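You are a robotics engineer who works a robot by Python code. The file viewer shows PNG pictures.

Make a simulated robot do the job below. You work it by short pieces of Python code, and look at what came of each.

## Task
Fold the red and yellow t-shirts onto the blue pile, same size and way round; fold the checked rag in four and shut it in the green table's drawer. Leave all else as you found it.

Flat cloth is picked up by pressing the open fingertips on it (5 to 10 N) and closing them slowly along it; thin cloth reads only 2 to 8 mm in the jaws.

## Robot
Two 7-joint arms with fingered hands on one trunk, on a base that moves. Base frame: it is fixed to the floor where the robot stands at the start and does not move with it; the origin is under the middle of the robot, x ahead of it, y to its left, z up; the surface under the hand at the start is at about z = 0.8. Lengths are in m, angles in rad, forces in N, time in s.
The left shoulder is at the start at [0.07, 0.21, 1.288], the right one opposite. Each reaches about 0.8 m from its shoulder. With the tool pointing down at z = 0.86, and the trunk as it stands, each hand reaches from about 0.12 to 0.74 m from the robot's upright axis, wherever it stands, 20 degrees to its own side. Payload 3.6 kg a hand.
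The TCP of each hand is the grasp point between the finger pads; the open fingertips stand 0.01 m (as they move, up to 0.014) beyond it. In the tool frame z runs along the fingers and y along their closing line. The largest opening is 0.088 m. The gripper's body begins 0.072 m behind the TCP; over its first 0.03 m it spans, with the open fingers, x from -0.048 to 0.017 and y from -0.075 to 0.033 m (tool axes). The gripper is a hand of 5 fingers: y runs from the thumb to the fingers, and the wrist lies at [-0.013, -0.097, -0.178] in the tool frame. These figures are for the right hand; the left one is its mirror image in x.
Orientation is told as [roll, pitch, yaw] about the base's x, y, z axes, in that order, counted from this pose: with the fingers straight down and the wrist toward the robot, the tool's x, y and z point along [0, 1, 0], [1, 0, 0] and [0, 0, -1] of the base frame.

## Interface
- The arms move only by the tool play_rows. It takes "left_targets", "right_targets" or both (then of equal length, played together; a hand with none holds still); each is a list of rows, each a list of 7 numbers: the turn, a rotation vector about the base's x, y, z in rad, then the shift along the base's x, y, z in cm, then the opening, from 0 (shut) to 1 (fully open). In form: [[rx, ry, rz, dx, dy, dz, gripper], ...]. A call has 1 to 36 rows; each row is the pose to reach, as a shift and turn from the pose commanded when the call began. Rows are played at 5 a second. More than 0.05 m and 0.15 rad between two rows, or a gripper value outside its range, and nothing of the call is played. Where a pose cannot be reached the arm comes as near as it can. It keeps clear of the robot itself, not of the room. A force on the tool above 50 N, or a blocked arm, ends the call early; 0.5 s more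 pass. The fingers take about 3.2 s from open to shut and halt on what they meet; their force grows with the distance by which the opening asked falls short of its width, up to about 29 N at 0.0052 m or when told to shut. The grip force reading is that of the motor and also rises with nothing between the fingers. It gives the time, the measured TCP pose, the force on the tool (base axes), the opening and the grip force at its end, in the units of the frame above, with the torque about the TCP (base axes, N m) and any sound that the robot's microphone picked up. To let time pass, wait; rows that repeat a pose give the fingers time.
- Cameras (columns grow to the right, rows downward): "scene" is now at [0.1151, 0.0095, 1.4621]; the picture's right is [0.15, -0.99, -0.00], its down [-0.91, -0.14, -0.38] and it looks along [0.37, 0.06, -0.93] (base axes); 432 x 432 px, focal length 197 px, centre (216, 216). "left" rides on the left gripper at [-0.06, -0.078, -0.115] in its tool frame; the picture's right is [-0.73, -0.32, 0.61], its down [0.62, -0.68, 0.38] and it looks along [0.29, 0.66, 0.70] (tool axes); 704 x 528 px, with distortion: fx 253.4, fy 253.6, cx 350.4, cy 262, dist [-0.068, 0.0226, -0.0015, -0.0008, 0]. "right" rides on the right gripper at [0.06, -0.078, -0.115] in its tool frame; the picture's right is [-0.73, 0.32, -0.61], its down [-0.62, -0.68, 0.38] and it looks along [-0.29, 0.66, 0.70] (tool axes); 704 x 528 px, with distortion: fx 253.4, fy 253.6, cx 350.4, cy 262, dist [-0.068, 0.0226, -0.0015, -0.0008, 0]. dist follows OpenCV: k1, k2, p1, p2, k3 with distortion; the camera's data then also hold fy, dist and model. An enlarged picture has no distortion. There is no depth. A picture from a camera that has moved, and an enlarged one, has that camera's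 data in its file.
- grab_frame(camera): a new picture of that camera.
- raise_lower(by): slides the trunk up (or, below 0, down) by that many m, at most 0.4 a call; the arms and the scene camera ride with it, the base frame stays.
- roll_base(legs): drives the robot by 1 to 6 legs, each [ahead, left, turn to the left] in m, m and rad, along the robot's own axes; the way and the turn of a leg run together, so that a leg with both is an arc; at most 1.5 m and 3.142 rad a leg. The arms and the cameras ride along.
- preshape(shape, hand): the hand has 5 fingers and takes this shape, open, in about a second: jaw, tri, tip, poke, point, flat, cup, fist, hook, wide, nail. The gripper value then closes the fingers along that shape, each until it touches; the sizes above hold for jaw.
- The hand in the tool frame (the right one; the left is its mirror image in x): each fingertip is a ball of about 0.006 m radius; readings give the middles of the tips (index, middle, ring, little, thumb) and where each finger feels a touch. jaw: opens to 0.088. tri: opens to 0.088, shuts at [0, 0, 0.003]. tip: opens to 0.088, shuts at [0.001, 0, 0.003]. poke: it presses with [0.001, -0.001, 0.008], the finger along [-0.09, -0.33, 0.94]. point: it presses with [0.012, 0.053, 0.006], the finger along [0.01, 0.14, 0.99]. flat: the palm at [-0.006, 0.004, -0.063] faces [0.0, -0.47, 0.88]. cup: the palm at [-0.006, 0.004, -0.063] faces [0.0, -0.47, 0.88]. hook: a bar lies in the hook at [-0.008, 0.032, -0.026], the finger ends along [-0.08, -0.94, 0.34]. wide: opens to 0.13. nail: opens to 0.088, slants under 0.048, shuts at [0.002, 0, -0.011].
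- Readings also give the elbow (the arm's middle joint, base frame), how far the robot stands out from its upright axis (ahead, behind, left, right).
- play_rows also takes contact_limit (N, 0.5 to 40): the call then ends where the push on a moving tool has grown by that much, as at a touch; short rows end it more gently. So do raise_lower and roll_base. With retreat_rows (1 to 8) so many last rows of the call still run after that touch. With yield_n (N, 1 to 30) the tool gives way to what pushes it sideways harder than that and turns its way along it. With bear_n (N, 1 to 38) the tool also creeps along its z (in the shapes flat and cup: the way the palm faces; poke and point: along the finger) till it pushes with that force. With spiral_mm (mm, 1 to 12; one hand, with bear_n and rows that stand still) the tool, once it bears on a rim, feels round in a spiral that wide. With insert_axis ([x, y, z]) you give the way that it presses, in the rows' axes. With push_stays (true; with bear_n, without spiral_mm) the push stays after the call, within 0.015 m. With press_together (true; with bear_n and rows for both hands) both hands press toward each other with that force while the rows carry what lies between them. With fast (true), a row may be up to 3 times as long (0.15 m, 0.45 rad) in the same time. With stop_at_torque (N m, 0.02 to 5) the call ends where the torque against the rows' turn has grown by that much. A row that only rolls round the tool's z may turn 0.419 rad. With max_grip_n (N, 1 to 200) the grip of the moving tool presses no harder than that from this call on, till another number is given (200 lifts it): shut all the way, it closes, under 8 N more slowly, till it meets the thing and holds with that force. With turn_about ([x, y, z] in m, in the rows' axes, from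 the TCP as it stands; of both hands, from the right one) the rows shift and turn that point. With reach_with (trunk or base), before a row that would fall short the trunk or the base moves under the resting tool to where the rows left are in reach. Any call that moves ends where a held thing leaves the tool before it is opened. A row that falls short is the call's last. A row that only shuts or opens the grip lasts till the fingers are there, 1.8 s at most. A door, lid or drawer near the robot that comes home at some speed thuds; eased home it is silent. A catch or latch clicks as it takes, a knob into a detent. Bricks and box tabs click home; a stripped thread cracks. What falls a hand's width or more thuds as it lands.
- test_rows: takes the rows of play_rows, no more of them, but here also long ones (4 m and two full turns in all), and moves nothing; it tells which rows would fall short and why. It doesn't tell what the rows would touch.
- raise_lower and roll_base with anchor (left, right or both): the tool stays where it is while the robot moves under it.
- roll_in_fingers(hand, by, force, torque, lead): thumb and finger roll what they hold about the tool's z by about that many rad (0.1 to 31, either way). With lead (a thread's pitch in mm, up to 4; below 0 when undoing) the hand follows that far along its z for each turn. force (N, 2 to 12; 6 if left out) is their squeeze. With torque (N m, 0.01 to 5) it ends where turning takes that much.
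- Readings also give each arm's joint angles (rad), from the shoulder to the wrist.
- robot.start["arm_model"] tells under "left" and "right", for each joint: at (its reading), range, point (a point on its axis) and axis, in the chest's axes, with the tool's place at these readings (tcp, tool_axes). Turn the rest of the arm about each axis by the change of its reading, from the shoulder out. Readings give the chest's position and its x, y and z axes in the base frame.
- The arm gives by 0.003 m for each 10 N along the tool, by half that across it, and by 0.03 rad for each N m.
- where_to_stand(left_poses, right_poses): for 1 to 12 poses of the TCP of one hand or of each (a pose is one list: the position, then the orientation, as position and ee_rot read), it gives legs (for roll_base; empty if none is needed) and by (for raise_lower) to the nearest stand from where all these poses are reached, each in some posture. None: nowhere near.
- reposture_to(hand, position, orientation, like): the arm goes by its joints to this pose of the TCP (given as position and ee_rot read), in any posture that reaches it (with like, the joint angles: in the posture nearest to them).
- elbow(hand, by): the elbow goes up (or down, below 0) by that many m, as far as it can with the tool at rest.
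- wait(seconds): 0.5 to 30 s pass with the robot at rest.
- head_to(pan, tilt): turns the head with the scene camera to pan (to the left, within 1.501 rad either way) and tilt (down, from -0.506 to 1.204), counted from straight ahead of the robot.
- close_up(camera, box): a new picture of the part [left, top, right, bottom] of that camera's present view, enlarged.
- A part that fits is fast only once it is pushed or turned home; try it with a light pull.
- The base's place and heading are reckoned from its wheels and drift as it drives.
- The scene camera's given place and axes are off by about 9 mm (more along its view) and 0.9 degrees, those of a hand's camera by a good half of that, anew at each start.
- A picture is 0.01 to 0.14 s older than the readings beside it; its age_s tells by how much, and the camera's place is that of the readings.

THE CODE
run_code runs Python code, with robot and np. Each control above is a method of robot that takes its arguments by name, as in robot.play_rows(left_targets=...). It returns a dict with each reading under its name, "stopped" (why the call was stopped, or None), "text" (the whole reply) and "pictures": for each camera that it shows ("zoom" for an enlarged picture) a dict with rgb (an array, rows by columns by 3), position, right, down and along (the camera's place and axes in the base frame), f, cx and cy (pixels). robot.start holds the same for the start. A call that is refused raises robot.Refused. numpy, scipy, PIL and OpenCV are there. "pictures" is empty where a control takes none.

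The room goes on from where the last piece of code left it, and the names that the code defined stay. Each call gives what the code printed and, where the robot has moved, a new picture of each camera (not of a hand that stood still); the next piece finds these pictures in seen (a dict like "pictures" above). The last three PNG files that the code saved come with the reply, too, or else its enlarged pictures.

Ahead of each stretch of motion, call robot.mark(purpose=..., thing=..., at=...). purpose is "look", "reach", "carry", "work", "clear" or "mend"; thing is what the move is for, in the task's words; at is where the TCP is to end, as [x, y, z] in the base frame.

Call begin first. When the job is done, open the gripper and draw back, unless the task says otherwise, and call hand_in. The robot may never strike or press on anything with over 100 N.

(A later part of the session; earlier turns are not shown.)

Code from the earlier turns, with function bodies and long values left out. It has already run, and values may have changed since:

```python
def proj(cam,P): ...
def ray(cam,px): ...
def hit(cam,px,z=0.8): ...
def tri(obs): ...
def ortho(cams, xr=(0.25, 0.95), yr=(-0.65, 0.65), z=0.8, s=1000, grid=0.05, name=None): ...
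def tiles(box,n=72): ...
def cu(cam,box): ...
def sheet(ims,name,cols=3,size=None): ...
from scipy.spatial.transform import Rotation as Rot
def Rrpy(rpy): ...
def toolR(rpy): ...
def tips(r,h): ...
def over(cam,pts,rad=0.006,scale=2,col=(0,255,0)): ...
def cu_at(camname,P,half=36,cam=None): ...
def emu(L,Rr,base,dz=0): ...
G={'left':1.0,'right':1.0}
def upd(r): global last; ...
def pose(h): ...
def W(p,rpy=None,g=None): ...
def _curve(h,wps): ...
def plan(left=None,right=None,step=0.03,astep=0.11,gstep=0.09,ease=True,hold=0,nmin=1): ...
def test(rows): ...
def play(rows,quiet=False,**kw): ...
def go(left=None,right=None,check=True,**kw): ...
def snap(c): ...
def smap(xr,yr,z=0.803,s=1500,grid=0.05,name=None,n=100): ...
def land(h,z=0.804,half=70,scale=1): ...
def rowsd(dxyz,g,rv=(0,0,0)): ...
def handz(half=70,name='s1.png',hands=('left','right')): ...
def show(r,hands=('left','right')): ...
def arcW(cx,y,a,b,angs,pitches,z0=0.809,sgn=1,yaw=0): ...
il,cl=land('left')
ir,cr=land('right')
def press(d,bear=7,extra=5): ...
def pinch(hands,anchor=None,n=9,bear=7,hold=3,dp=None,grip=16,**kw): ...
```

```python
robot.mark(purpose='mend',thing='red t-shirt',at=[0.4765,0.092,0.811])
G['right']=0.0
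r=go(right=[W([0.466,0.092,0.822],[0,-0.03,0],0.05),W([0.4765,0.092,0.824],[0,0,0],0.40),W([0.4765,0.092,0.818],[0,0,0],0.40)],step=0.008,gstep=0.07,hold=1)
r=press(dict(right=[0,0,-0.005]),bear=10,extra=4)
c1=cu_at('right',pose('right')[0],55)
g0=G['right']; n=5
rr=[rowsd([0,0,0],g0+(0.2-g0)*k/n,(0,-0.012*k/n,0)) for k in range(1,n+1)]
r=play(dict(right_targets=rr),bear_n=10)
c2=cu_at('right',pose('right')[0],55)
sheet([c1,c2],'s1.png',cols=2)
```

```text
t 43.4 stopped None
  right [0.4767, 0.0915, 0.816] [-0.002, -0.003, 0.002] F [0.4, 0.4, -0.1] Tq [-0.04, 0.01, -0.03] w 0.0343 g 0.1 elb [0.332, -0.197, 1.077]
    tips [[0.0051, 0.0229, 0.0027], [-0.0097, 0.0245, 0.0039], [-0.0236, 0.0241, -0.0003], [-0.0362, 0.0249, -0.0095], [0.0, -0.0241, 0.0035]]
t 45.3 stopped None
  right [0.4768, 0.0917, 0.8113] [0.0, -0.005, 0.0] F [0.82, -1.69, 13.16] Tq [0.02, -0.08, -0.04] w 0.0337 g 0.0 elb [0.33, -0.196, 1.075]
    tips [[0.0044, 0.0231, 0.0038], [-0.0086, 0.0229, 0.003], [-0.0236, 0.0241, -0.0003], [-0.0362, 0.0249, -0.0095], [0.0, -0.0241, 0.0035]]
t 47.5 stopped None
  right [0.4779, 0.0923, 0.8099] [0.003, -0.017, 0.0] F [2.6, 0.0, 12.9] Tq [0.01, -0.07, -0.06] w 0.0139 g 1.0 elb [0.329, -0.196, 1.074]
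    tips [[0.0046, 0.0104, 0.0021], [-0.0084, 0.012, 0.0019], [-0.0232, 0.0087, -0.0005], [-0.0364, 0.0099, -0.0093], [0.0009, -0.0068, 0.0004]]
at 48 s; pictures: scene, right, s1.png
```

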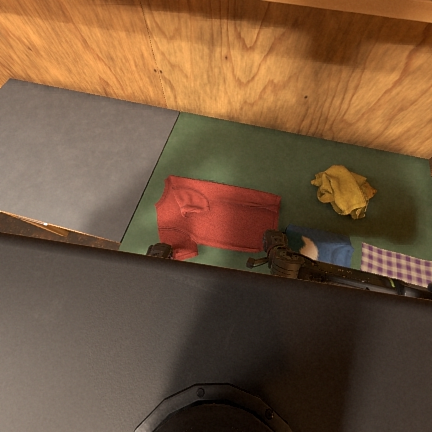

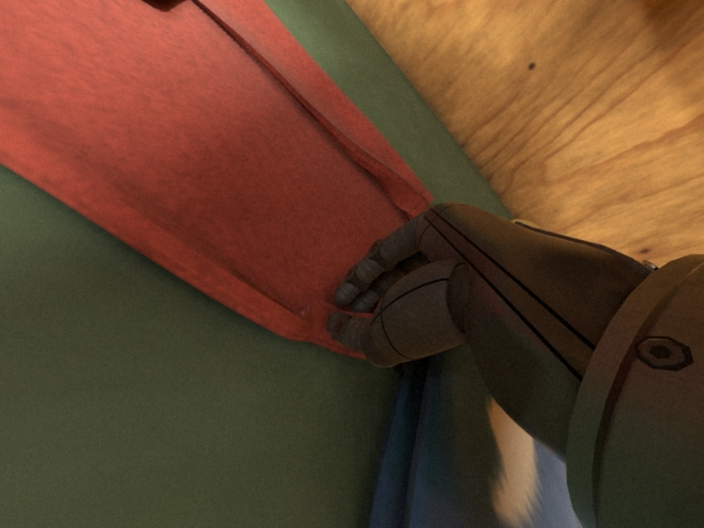

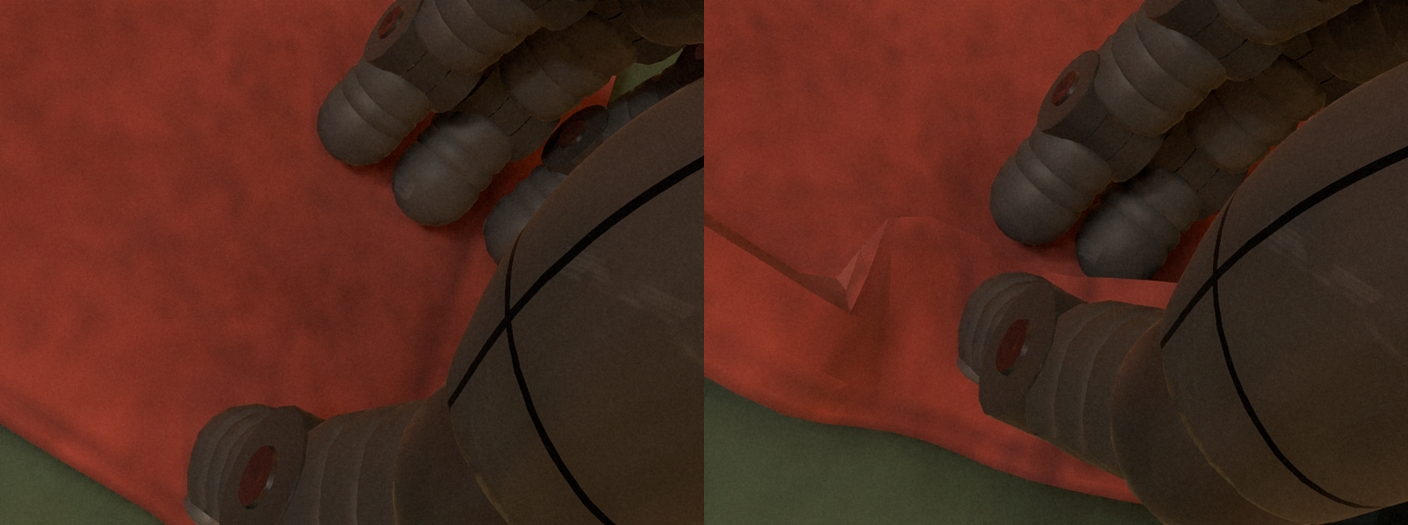

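```python
g0=G['right']
rr=[rowsd([0,0,0.0003],g0,(0,-0.06,0)),rowsd([0,0,0.0006],g0*0.9,(0,-0.12,0))]+[rowsd([0,0,0.0006],g0*k,(0,-0.15,0)) for k in (0.7,0.5,0.3,0.1,0,0,0,0)]
r=play(dict(right_targets=rr),bear_n=7,max_grip_n=16)
handz(half=50);
```

```text
t 50.9 stopped None
  right [0.4768, 0.0919, 0.8097] [-0.002, -0.162, 0.0] F [1.45, -0.14, 6.76] Tq [-0.02, 0.05, -0.03] w 0.0034 g 15.8 elb [0.315, -0.194, 1.067]
    tips [[0.0058, 0.0055, 0.0032], [-0.0088, 0.0076, 0.0033], [-0.024, 0.0034, 0.0006], [-0.0357, 0.0038, -0.0098], [-0.0006, 0.0031, -0.0019]]
at 51 s; pictures: scene, right, s1.png
```

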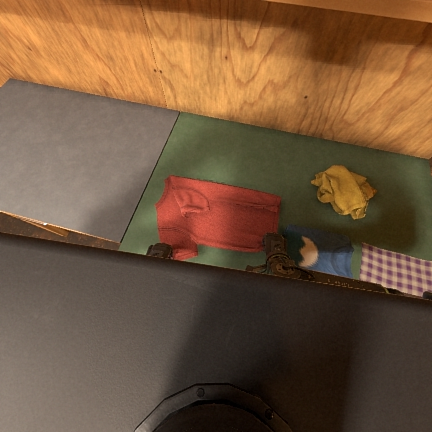

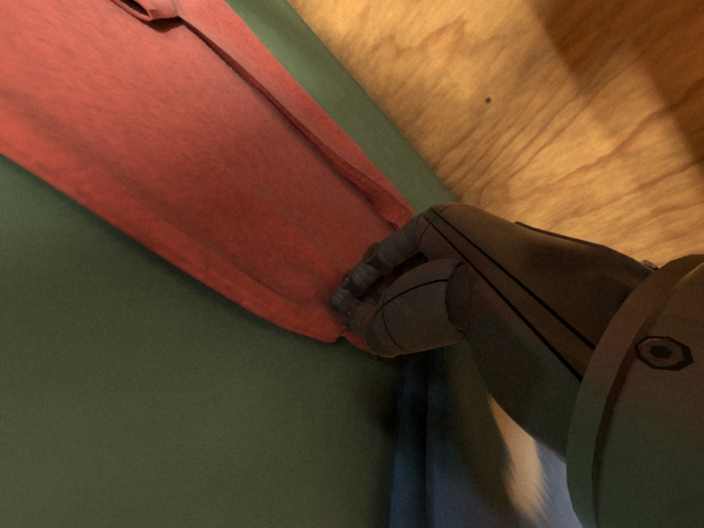

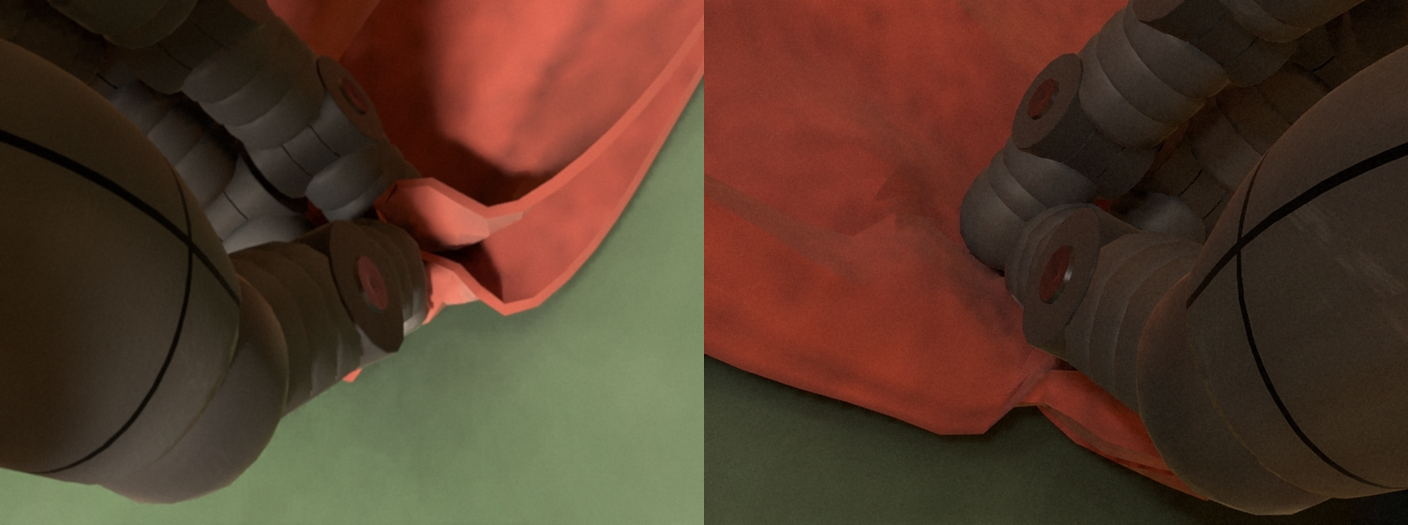

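```python
robot.mark(purpose='work',thing='red t-shirt',at=[0.68,0.40,0.825])
G['left']=0.0
r=go(left=[W([0.386,0.399,0.83],[0,0,0]),W([0.398,0.399,0.865],[0,0.03,0])],right=[W([0.477,0.092,0.82],[0,-0.11,0]),W([0.482,0.092,0.838],[0,-0.03,0])],step=0.014)
handz(half=70);
smap((0.38,0.78),(-0.0,0.58),s=1600,name='o1.png');
```

```text
t 53.1 stopped None
  left [0.3986, 0.3989, 0.864] [0.002, 0.024, 0.0] F [-0.3, -0.1, -0.2] Tq [0.0, -0.05, 0.02] w 0.002 g 15.4 elb [0.159, 0.658, 1.099]
    tips [[-0.0033, 0.008, 0.0032], [0.0088, 0.0015, 0.001], [0.0229, 0.0006, -0.0001], [0.0355, 0.0019, -0.0097], [-0.0005, -0.001, 0.0]]
  right [0.4822, 0.0914, 0.8354] [0.003, -0.028, -0.002] F [0.3, 0.3, 0.0] Tq [-0.02, 0.01, -0.06] w 0.0031 g 15.7 elb [0.319, -0.201, 1.076]
    tips [[0.0058, 0.0055, 0.0032], [-0.0088, 0.0076, 0.0033], [-0.024, 0.0034, 0.0006], [-0.0357, 0.0038, -0.0098], [-0.0006, 0.0031, -0.0019]]
at 53 s; pictures: scene, right, left, s1.png, o1.png
```

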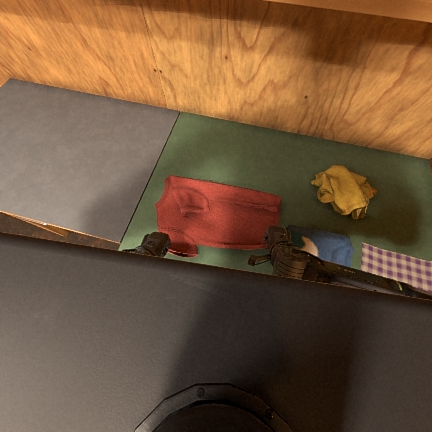

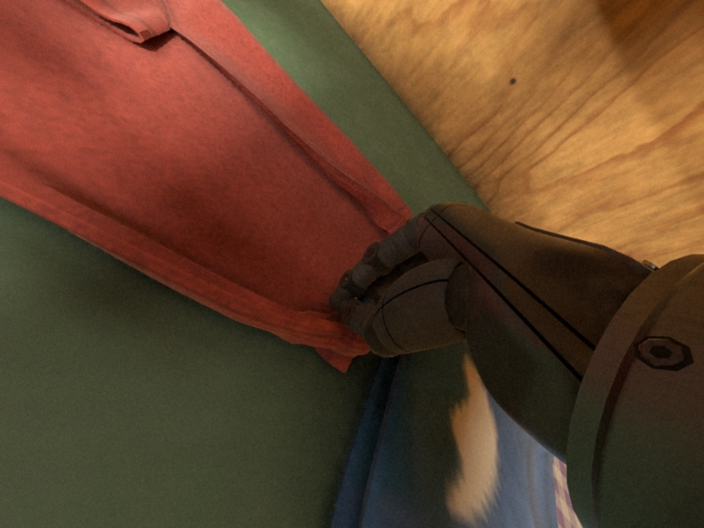

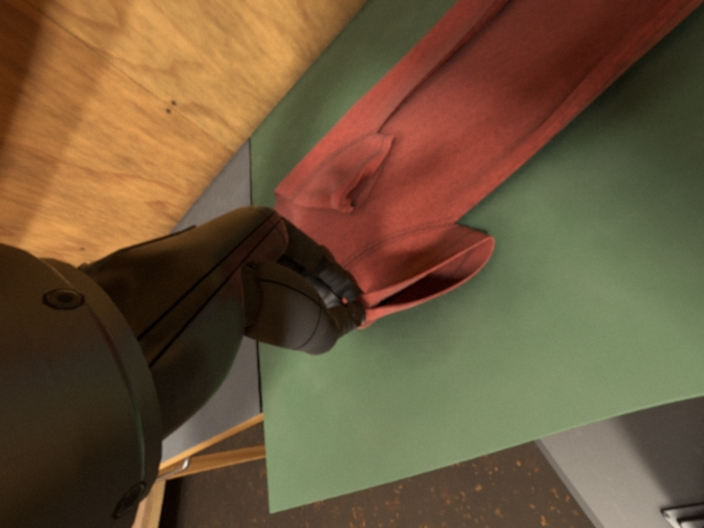

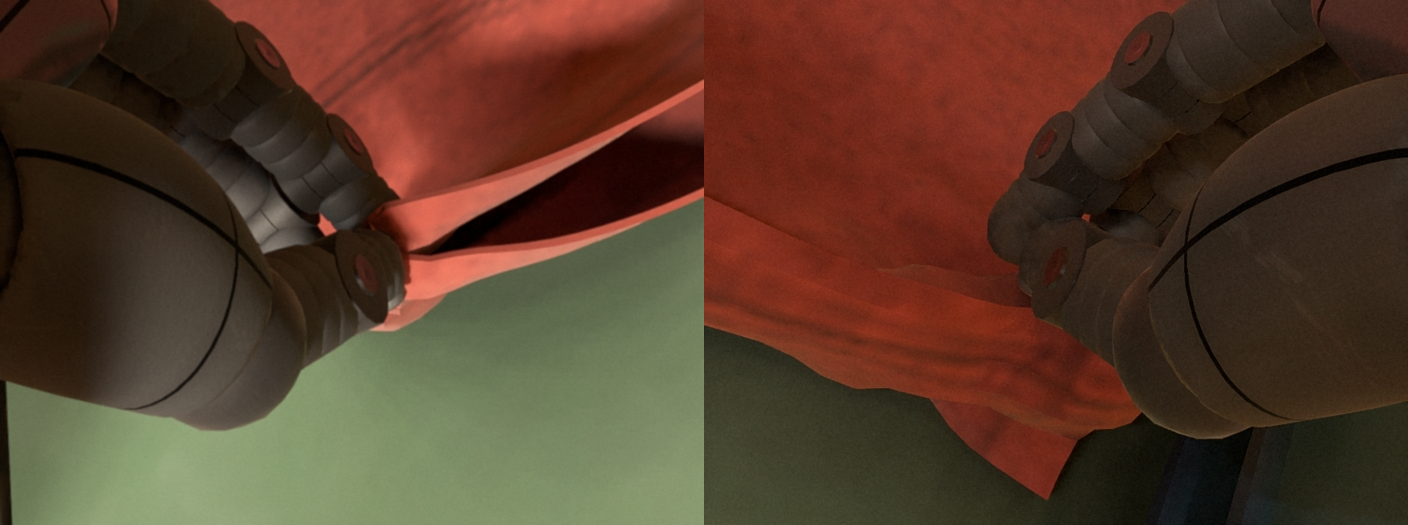

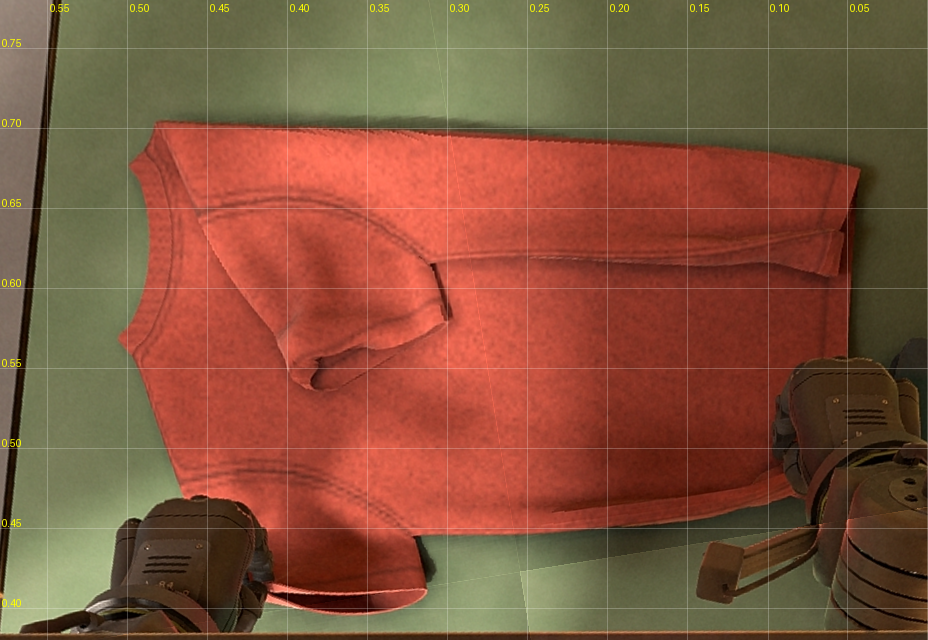

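```python
angs=[50,75,100,125,150,163]; pit=[0.07,0.13,0.2,0.27,0.33,0.36]
L=arcW(0.523,0.393,0.150,0.125,angs,pit,sgn=-1)
Rr=[W([x,0.090,z],[0,p,0]) for x,z,p in zip([0.487,0.497,0.510,0.523,0.534,0.540],[0.843,0.847,0.847,0.843,0.835,0.830],[0.02,0.08,0.14,0.2,0.25,0.28])]
r=go(left=L,right=Rr,step=0.02,hold=1)
handz(half=110);
smap((0.38,0.78),(-0.0,0.58),s=1600,name='o1.png');
```

```text
Traceback (most recent call last):
  File "code26", line 5, in <module>
    r=go(left=L,right=Rr,step=0.02,hold=1)
  File "code7", line 69, in go
    if not t.startswith('every row is in reach'): raise RuntimeError(t)
                                                  ^^^^^^^^^^^^^^^^^^^^^
RuntimeError: left hand would fall short: row 2, 3, 4, 5, 6, 7 (row 2: joint 4 at its end (1 is at the shoulder); short by 0.019 m and 0.017 rad; another posture of the arm reaches the last pose; with reach_with the robot looks for a place from which the rows are in reach)
at 53 s; pictures: scene
```

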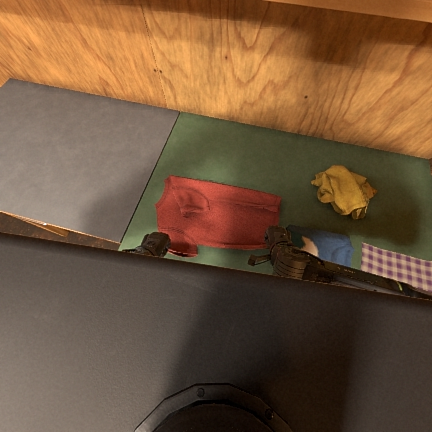

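```python
L=[W([x,y,z],[0,p,0]) for x,y,z,p in zip([0.44,0.495,0.555,0.61,0.653,0.668],[0.397,0.395,0.393,0.391,0.389,0.388],[0.878,0.90,0.912,0.903,0.872,0.846],pit)]
r=go(left=L,right=Rr,step=0.02,hold=1)
handz(half=110);
smap((0.38,0.78),(-0.0,0.58),s=1600,name='o1.png');
```

```text
t 58.0 stopped None
  left [0.6674, 0.3885, 0.8457] [-0.005, 0.36, -0.005] F [1.1, -1.4, -0.7] Tq [0.14, 0.19, 0.02] w 0.002 g 15.7 elb [0.444, 0.607, 1.128]
    tips [[-0.0044, 0.0082, 0.0047], [0.0088, 0.0015, 0.001], [0.0229, 0.0006, -0.0001], [0.0355, 0.0019, -0.0097], [-0.0002, 0.0003, 0.0]]
  right [0.5401, 0.0904, 0.8298] [-0.002, 0.279, 0.0] F [-0.2, 0.2, 0.0] Tq [-0.04, -0.04, -0.04] w 0.0031 g 15.9 elb [0.373, -0.183, 1.084]
    tips [[0.0058, 0.0055, 0.0032], [-0.0088, 0.0076, 0.0033], [-0.0243, 0.0034, 0.0005], [-0.0357, 0.0038, -0.0098], [-0.0006, 0.0031, -0.0019]]
at 58 s; pictures: scene, right, left, s1.png, o1.png
```

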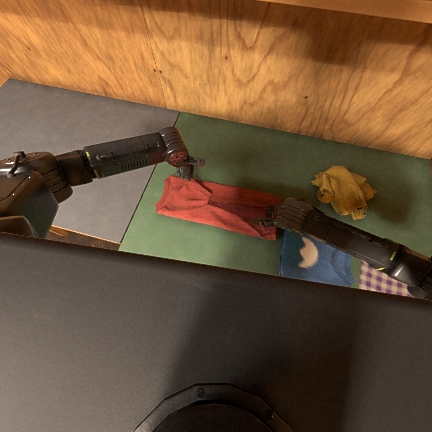

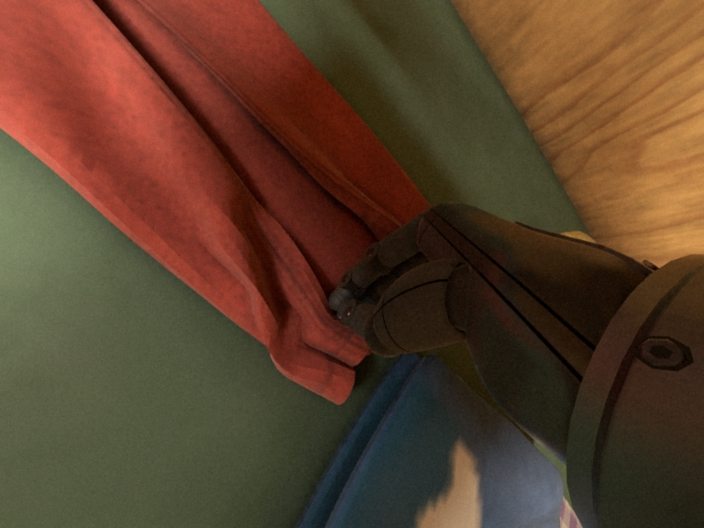

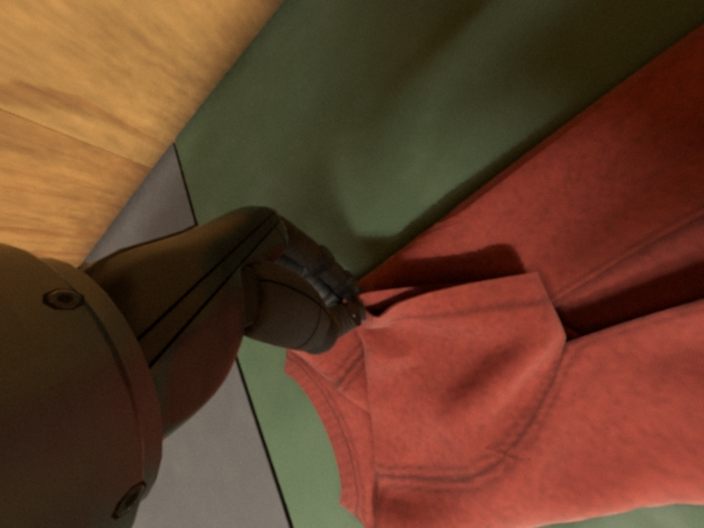

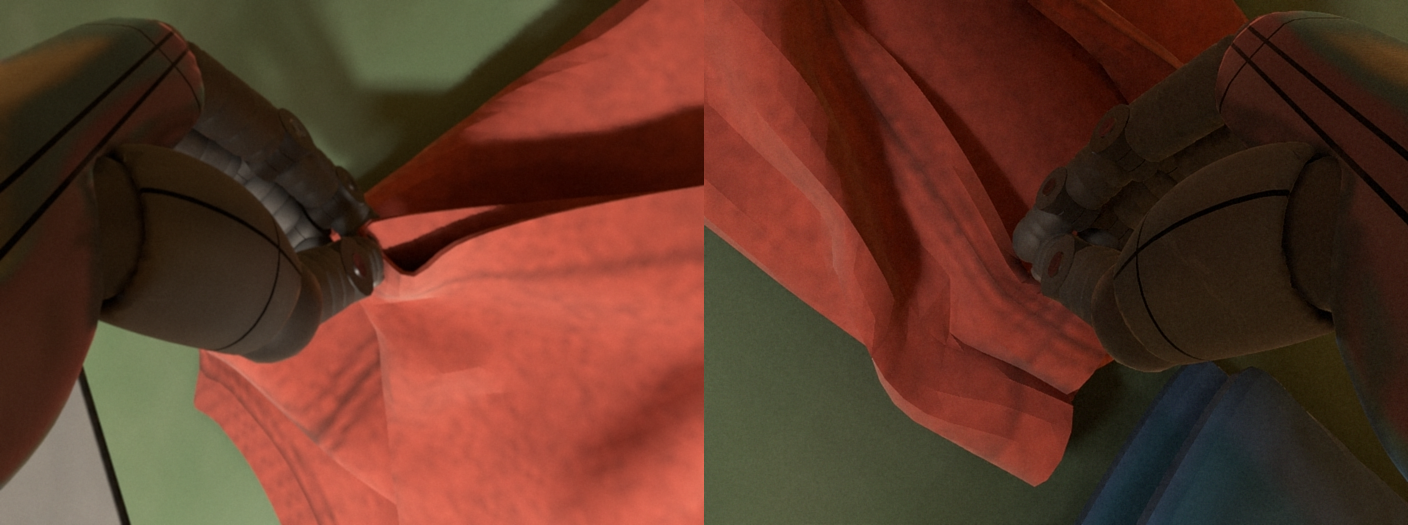

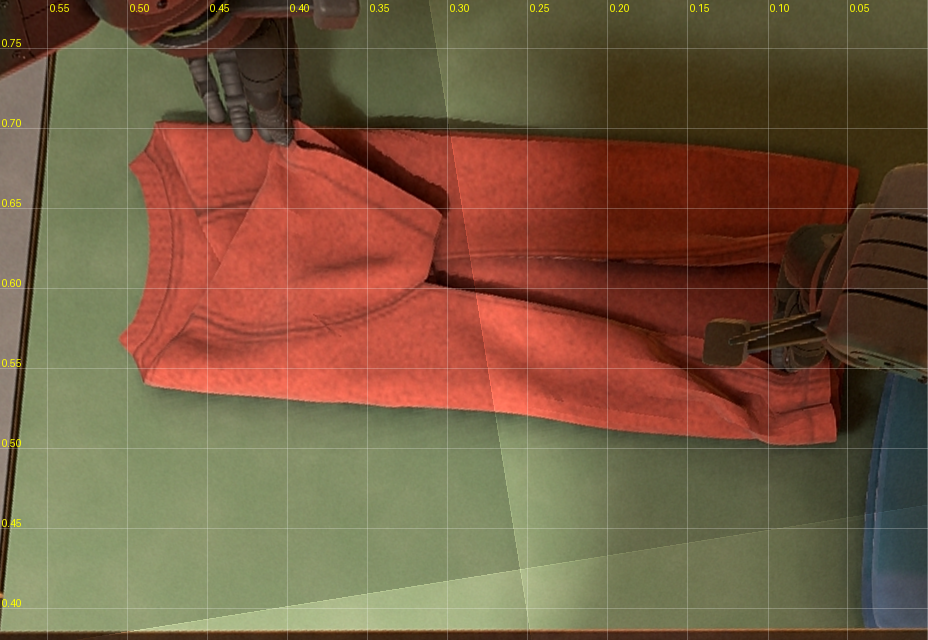

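```python
r=go(left=[W([0.668,0.388,0.829],[0,0.36,0],0.0),W([0.670,0.388,0.830],[0,0.33,0],0.14),W([0.678,0.388,0.833],[0,0.26,0],0.3),W([0.692,0.385,0.845],[0,0.18,0],0.36),W([0.70,0.37,0.875],[0,0.1,0],0.4)],
     right=[W([0.552,0.089,0.822],[0,0.28,0],0.0),W([0.555,0.089,0.823],[0,0.25,0],0.14),W([0.565,0.089,0.824],[0,0.18,0],0.28),W([0.585,0.089,0.828],[0,0.1,0],0.32),W([0.59,0.075,0.87],[0,0.05,0],0.4)],step=0.013,gstep=0.05,astep=0.06)
handz(half=110);
smap((0.38,0.78),(-0.0,0.58),s=1600,name='o1.png');
```

```text
t 61.4 stopped None
  left [0.7003, 0.3699, 0.8755] [0.005, 0.105, 0.005] F [0.1, -0.8, -1.0] Tq [0.1, -0.03, 0.04] w 0.035 g 0.2 elb [0.445, 0.607, 1.128]
    tips [[-0.0046, 0.0222, 0.0033], [0.0091, 0.0226, 0.0026], [0.0234, 0.0235, -0.0004], [0.0359, 0.0252, -0.0098], [-0.0001, -0.0236, 0.002]]
  right [0.589, 0.0744, 0.8701] [0.0, 0.049, 0.002] F [-0.1, -0.1, -0.5] Tq [0.03, -0.05, -0.04] w 0.035 g 0.1 elb [0.374, -0.199, 1.1]
    tips [[0.0054, 0.0239, 0.0034], [-0.0092, 0.0223, 0.0024], [-0.0238, 0.0224, 0.0009], [-0.0359, 0.0257, -0.0094], [-0.0004, -0.0237, 0.0022]]
at 61 s; pictures: scene, right, left, s1.png, o1.png
```

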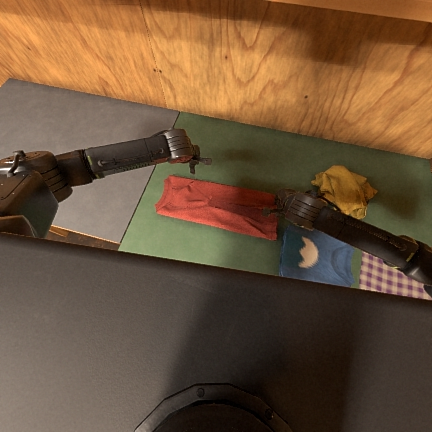

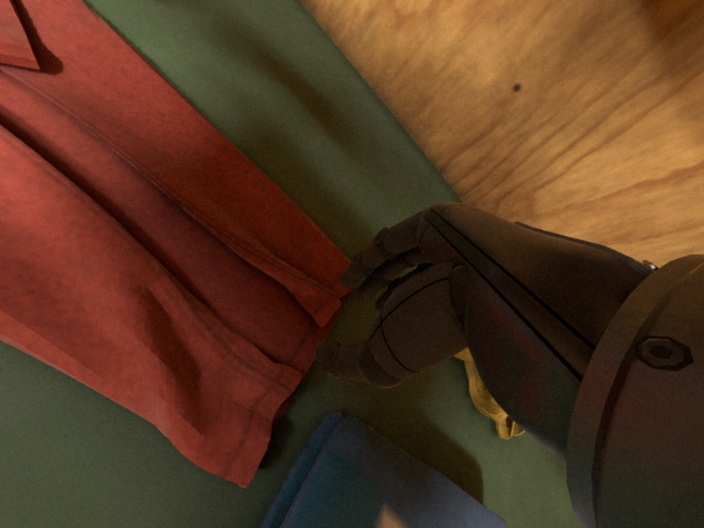

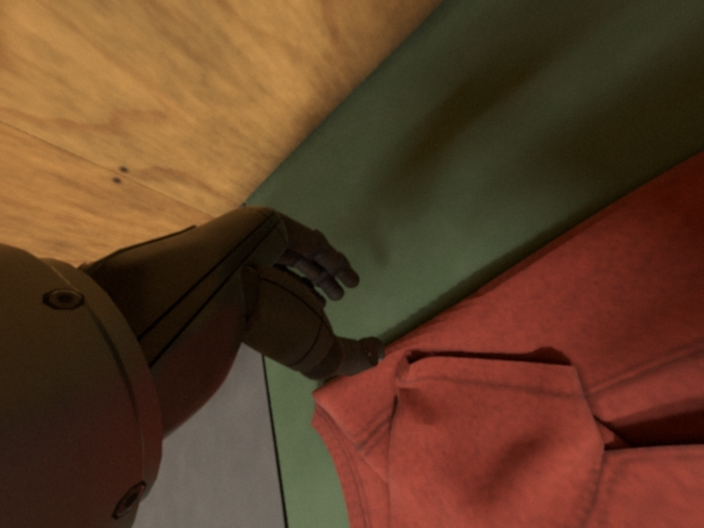

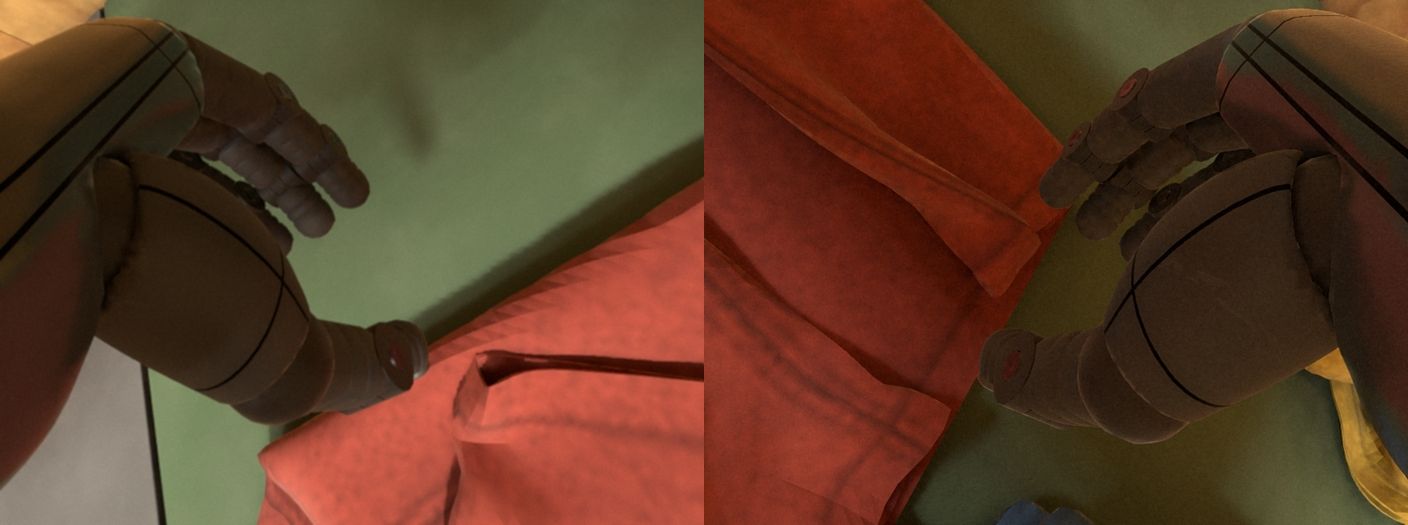

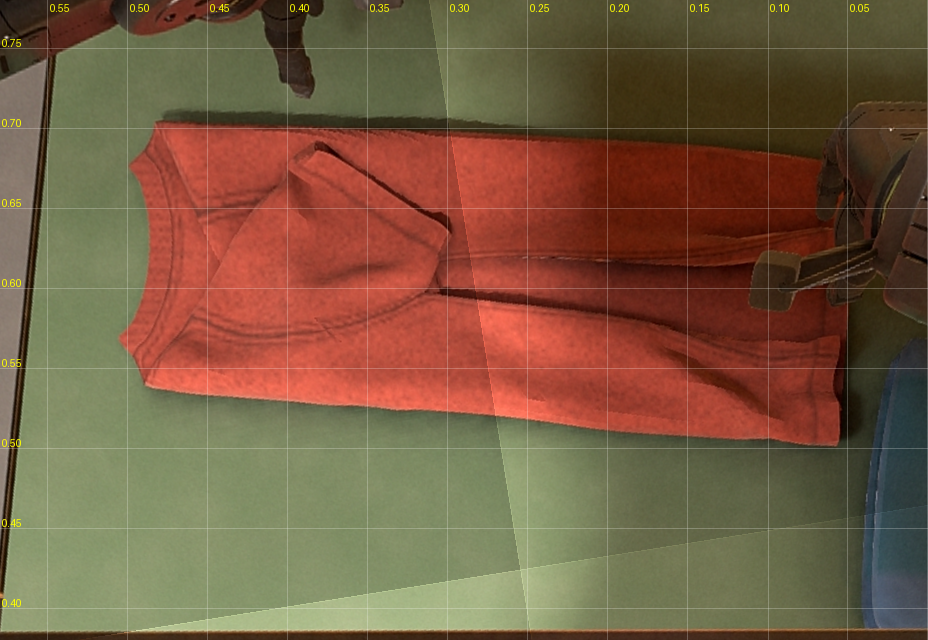

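```python
def ori(yaw,pitch=0,roll=0):
    return (Rot.from_euler('z',yaw)*Rot.from_euler('y',pitch)*Rot.from_euler('x',roll)).as_euler('xyz')
def tw(left=None,right=None):
    rows={}
    for h,w in(('left',left),('right',right)):
        if not w: continue
        P,Rr,g=_curve(h,w)
        rows[h+'_targets']=np.c_[(Rr[1:]*Rr[0].inv()).as_rotvec(),(P[1:]-P[0])*100,g[1:]].tolist()
    return test(rows)
for yl,yr_,pl_,pr_ in [(-1.64,1.5,0.3,-0.45),(-1.64,1.5,0.15,-0.45),(-1.4,1.4,0.3,-0.45)]:
    L=[W([0.69,0.44,0.875],ori(yl/2)),W([0.682,0.479,0.835],ori(yl,-0.1)),W([0.682,0.479,0.812],ori(yl,-0.12)),W([0.675,0.42,0.95],ori(yl,0)),W([0.667,0.28,1.0],ori(yl,0.1)),W([0.658,0.13,0.94],ori(yl,pl_)),W([0.652,0.07,0.845],ori(yl,pl_))]
    Rr=[W([0.56,0.3,0.885],ori(yr_/2)),W([0.55,0.486,0.835],ori(yr_,0.07)),W([0.55,0.486,0.812],ori(yr_,0.07)),W([0.545,0.43,0.95],ori(yr_,-0.1)),W([0.535,0.29,1.0],ori(yr_,-0.2)),W([0.525,0.14,0.94],ori(yr_,pr_)),W([0.52,0.08,0.845],ori(yr_,pr_))]
    print(yl,yr_,pl_,tw(L,Rr))
ia,_=ortho([seen['left']],xr=(0.5,0.75),yr=(0.3,0.55),z=0.808,s=2500,grid=0.02,name='o2.png')
```

```text
-1.64 1.5 0.3 right hand would fall short: row 3 (row 3: the arm would meet the robot's body; short by 0.024 m and 0.017 rad; another posture of the arm reaches the last pose; with reach_with the robot looks for a place from which the rows are in reach)
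-1.64 1.5 0.15 right hand would fall short: row 3 (row 3: the arm would meet the robot's body; short by 0.024 m and 0.017 rad; another posture of the arm reaches the last pose; with reach_with the robot looks for a place from which the rows are in reach)
-1.4 1.4 0.3 right hand would fall short: row 3 (row 3: the arm would meet the robot's body; short by 0.024 m and 0.0 rad; another posture of the arm reaches the last pose; with reach_with the robot looks for a place from which the rows are in reach)
at 61 s; pictures: scene, o2.png
```

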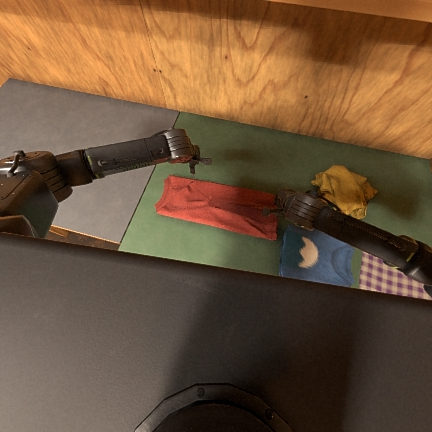

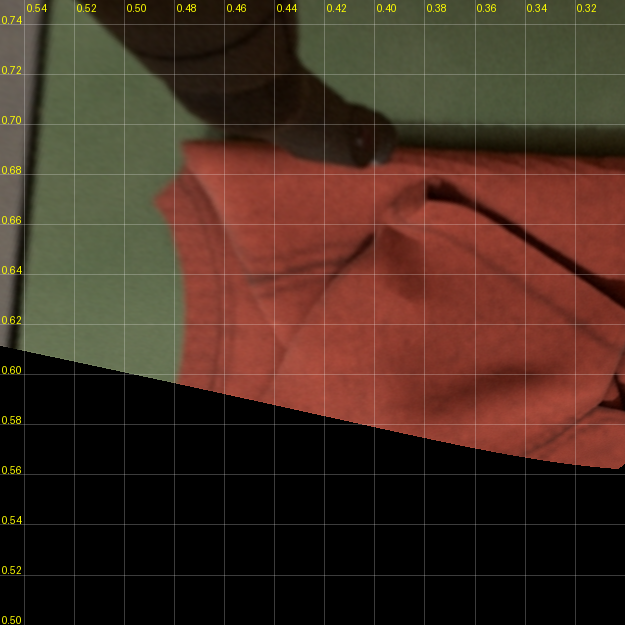

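```python
def shiftW(ws,d): return [(p-np.array(d),e,g) for p,e,g in ws]
for yr_,d in [(1.1,(0,0,0)),(1.7,(0,0,0)),(1.5,(0,0.04,0)),(1.5,(0,0,-0.04)),(1.5,(0,0,-0.08)),(1.5,(-0.03,0.03,-0.04))]:
    yl=-1.64; pl_=0.25; pr_=-0.45
    L=[W([0.69,0.44,0.875],ori(yl/2)),W([0.682,0.479,0.835],ori(yl,-0.1)),W([0.682,0.479,0.812],ori(yl,-0.12)),W([0.675,0.42,0.95],ori(yl,0)),W([0.667,0.28,1.0],ori(yl,0.1)),W([0.658,0.13,0.94],ori(yl,pl_)),W([0.652,0.07,0.845],ori(yl,pl_))]
    Rr=[W([0.56,0.3,0.885],ori(yr_/2)),W([0.55,0.486,0.835],ori(yr_,0.07)),W([0.55,0.486,0.812],ori(yr_,0.07)),W([0.545,0.43,0.95],ori(yr_,-0.1)),W([0.535,0.29,1.0],ori(yr_,-0.2)),W([0.525,0.14,0.94],ori(yr_,pr_)),W([0.52,0.08,0.845],ori(yr_,pr_))]
    print(yr_,d,tw(shiftW(L,d),shiftW(Rr,d)))
```

```text
1.1 (0, 0, 0) right hand would fall short: row 2, 3 (row 2: the arm would meet the robot's body; short by 0.005 m and 0.017 rad; another posture of the arm reaches the last pose; with reach_with the robot looks for a place from which the rows are in reach)
1.7 (0, 0, 0) right hand would fall short: row 2, 3 (row 2: the arm would meet the robot's body; short by 0.011 m and 0.052 rad; another posture of the arm reaches the last pose; with reach_with the robot looks for a place from which the rows are in reach)
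1.5 (0, 0.04, 0) left hand would fall short: row 7 (row 7: the arm would meet the robot's body; short by 0.014 m and 0.0 rad; the last pose is in reach with the trunk moved by -0.15 m; with reach_with the robot looks for a place from which the rows are in reach)
1.5 (0, 0, -0.04) every row is in reach
1.5 (0, 0, -0.08) every row is in reach
1.5 (-0.03, 0.03, -0.04) left hand would fall short: row 7 (row 7: the arm would meet the robot's body; short by 0.012 m and 0.0 rad; the last pose is in reach with the trunk moved by -0.05 m; with reach_with the robot looks for a place from which the rows are in reach)
at 61 s; pictures: scene
```

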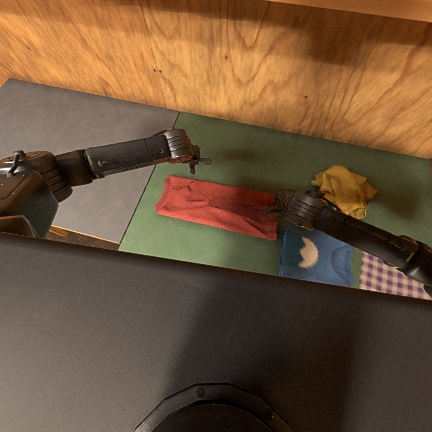

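```python
robot.mark(purpose='reach',thing='red t-shirt',at=[0.680,0.474,0.812])
YL,YR=-1.62,1.52
r=go(left=[W([0.692,0.43,0.905],ori(YL/2,0),0.4),W([0.680,0.474,0.907],ori(YL,-0.11),0.40)],
     right=[W([0.565,0.30,0.915],ori(YR/2,0.05),0.42),W([0.550,0.482,0.907],ori(YR,0.06),0.44)],step=0.035,astep=0.12)
r=upd(robot.raise_lower(by=-0.07)); show(r)
il,cl=land('left',z=0.806); ir,cr=land('right',z=0.806)
sheet([il,ir],'s1.png',cols=2)
```

```text
t 66.0 stopped None
  left [0.6795, 0.474, 0.9062] [-0.007, -0.117, -1.618] F [0.3, -0.3, 0.4] Tq [0.03, 0.05, -0.04] w 0.035 g 0.0 elb [0.428, 0.653, 1.173]
    tips [[-0.0046, 0.0222, 0.0033], [0.0091, 0.0226, 0.0026], [0.0234, 0.0235, -0.0004], [0.0359, 0.0252, -0.0098], [-0.0001, -0.0236, 0.002]]
  right [0.5501, 0.4835, 0.9067] [0.005, 0.061, 1.524] F [0.0, -0.3, 0.0] Tq [0.04, -0.04, -0.02] w 0.0384 g 0.0 elb [0.49, 0.112, 1.124]
    tips [[0.0052, 0.0251, 0.0034], [-0.0095, 0.0244, 0.0036], [-0.0228, 0.0253, -0.0004], [-0.0351, 0.0271, -0.0098], [-0.0002, -0.0255, 0.0023]]
t 67.4 stopped None
  left [0.6797, 0.4732, 0.8373] [-0.005, -0.117, -1.62] F [0.4, -0.3, 0.0] Tq [0.01, 0.05, -0.06] w 0.035 g 0.0 elb [0.429, 0.654, 1.105]
    tips [[-0.0046, 0.0222, 0.0033], [0.0091, 0.0226, 0.0026], [0.0234, 0.0235, -0.0004], [0.0359, 0.0252, -0.0098], [-0.0001, -0.0236, 0.002]]
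  right [0.5504, 0.4832, 0.8376] [0.005, 0.061, 1.524] F [0.5, -0.1, 0.2] Tq [-0.01, 0.05, 0.01] w 0.0384 g 0.0 elb [0.491, 0.111, 1.055]
    tips [[0.0052, 0.0251, 0.0034], [-0.0095, 0.0244, 0.0036], [-0.0228, 0.0253, -0.0004], [-0.0351, 0.0271, -0.0098], [-0.0002, -0.0255, 0.0023]]
at 67 s; pictures: scene, right, left, s1.png
```

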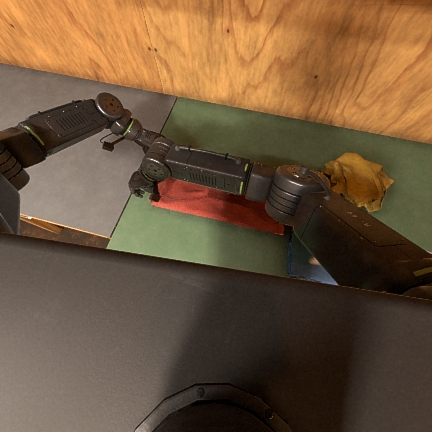

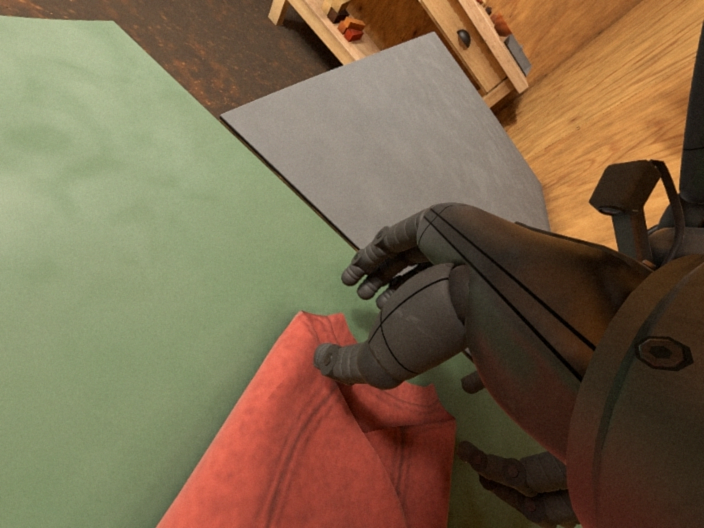

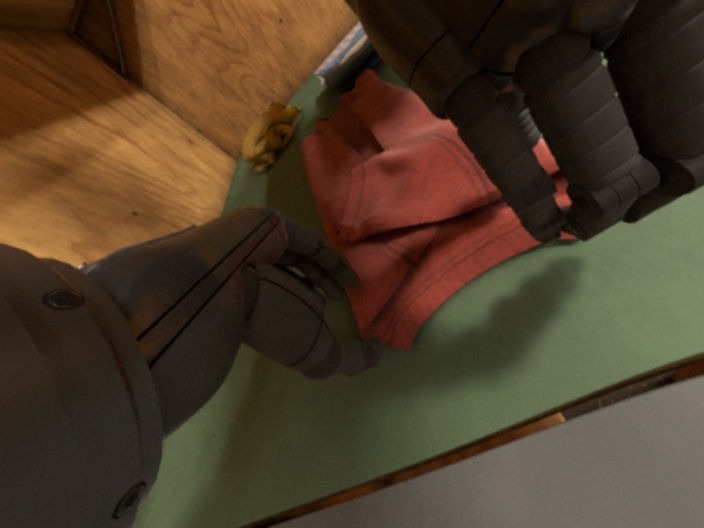

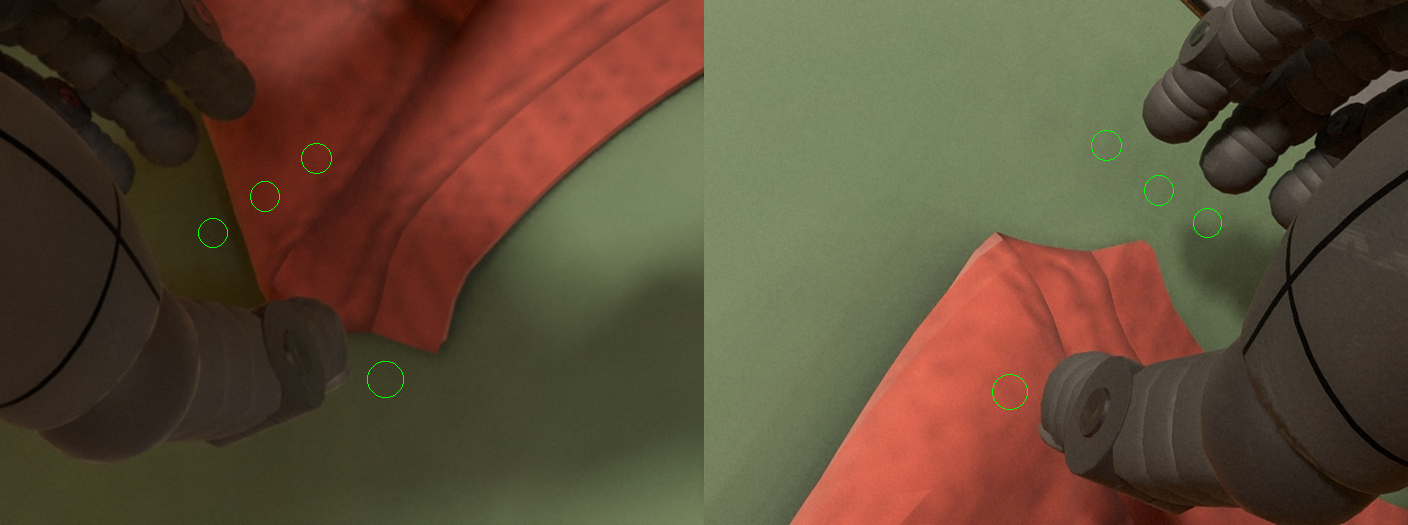

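```python
def press(d,bear=7,extra=5):
    fr=[0.3,0.65,0.9,1]+[1]*extra
    return play({h+'_targets':[rowsd(np.array(v)*k,G[h]) for k in fr] for h,v in d.items()},bear_n=bear)
r=press(dict(left=[0,0.0,-0.020],right=[0.001,-0.004,-0.019]))
def lever(r,h):
    F=np.array(r.get(h+'_mean force',r[h+'_wrist_force'])); Rm=toolR(r[h+'_ee_rot']); T=np.array(r[h+'_ft_torque'])
    return float(T@Rm[:,0]),float(T@Rm[:,0]/max(F[2],0.5))
print([lever(r,h) for h in('left','right')])
handz(half=55);
```

```text
t 69.9 stopped None
  left [0.68, 0.4729, 0.8134] [-0.005, -0.11, -1.618] F [-0.09, 1.28, 9.64] Tq [0.21, 0.1, -0.03] w 0.033 g 0.0 elb [0.433, 0.644, 1.092]
    tips [[-0.0046, 0.0222, 0.0033], [0.0085, 0.0234, 0.0037], [0.0234, 0.0235, -0.0004], [0.0359, 0.0252, -0.0098], [-0.0013, -0.0239, 0.0026]]
  right [0.55, 0.4793, 0.8114] [0.005, 0.056, 1.525] F [0.84, 0.55, 8.7] Tq [0.05, 0.07, 0.04] w 0.0374 g 0.1 elb [0.483, 0.112, 1.044]
    tips [[0.0051, 0.0245, 0.0036], [-0.0095, 0.0263, 0.0034], [-0.0228, 0.0253, -0.0004], [-0.0351, 0.0271, -0.0098], [0.0006, -0.0257, 0.0028]]
  | left_touch: [-, -, -, -, [-0.0039, -0.0272, 0.0105]]
  | right_touch: [[0.0087, 0.0268, 0.0101], [-0.0073, 0.0248, 0.0101], -, -, -]
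[(0.20513373222037334, 0.021279432802943293), (-0.04652247449169005, -0.0053474108611137995)]
at 70 s; pictures: scene, right, left, s1.png
```

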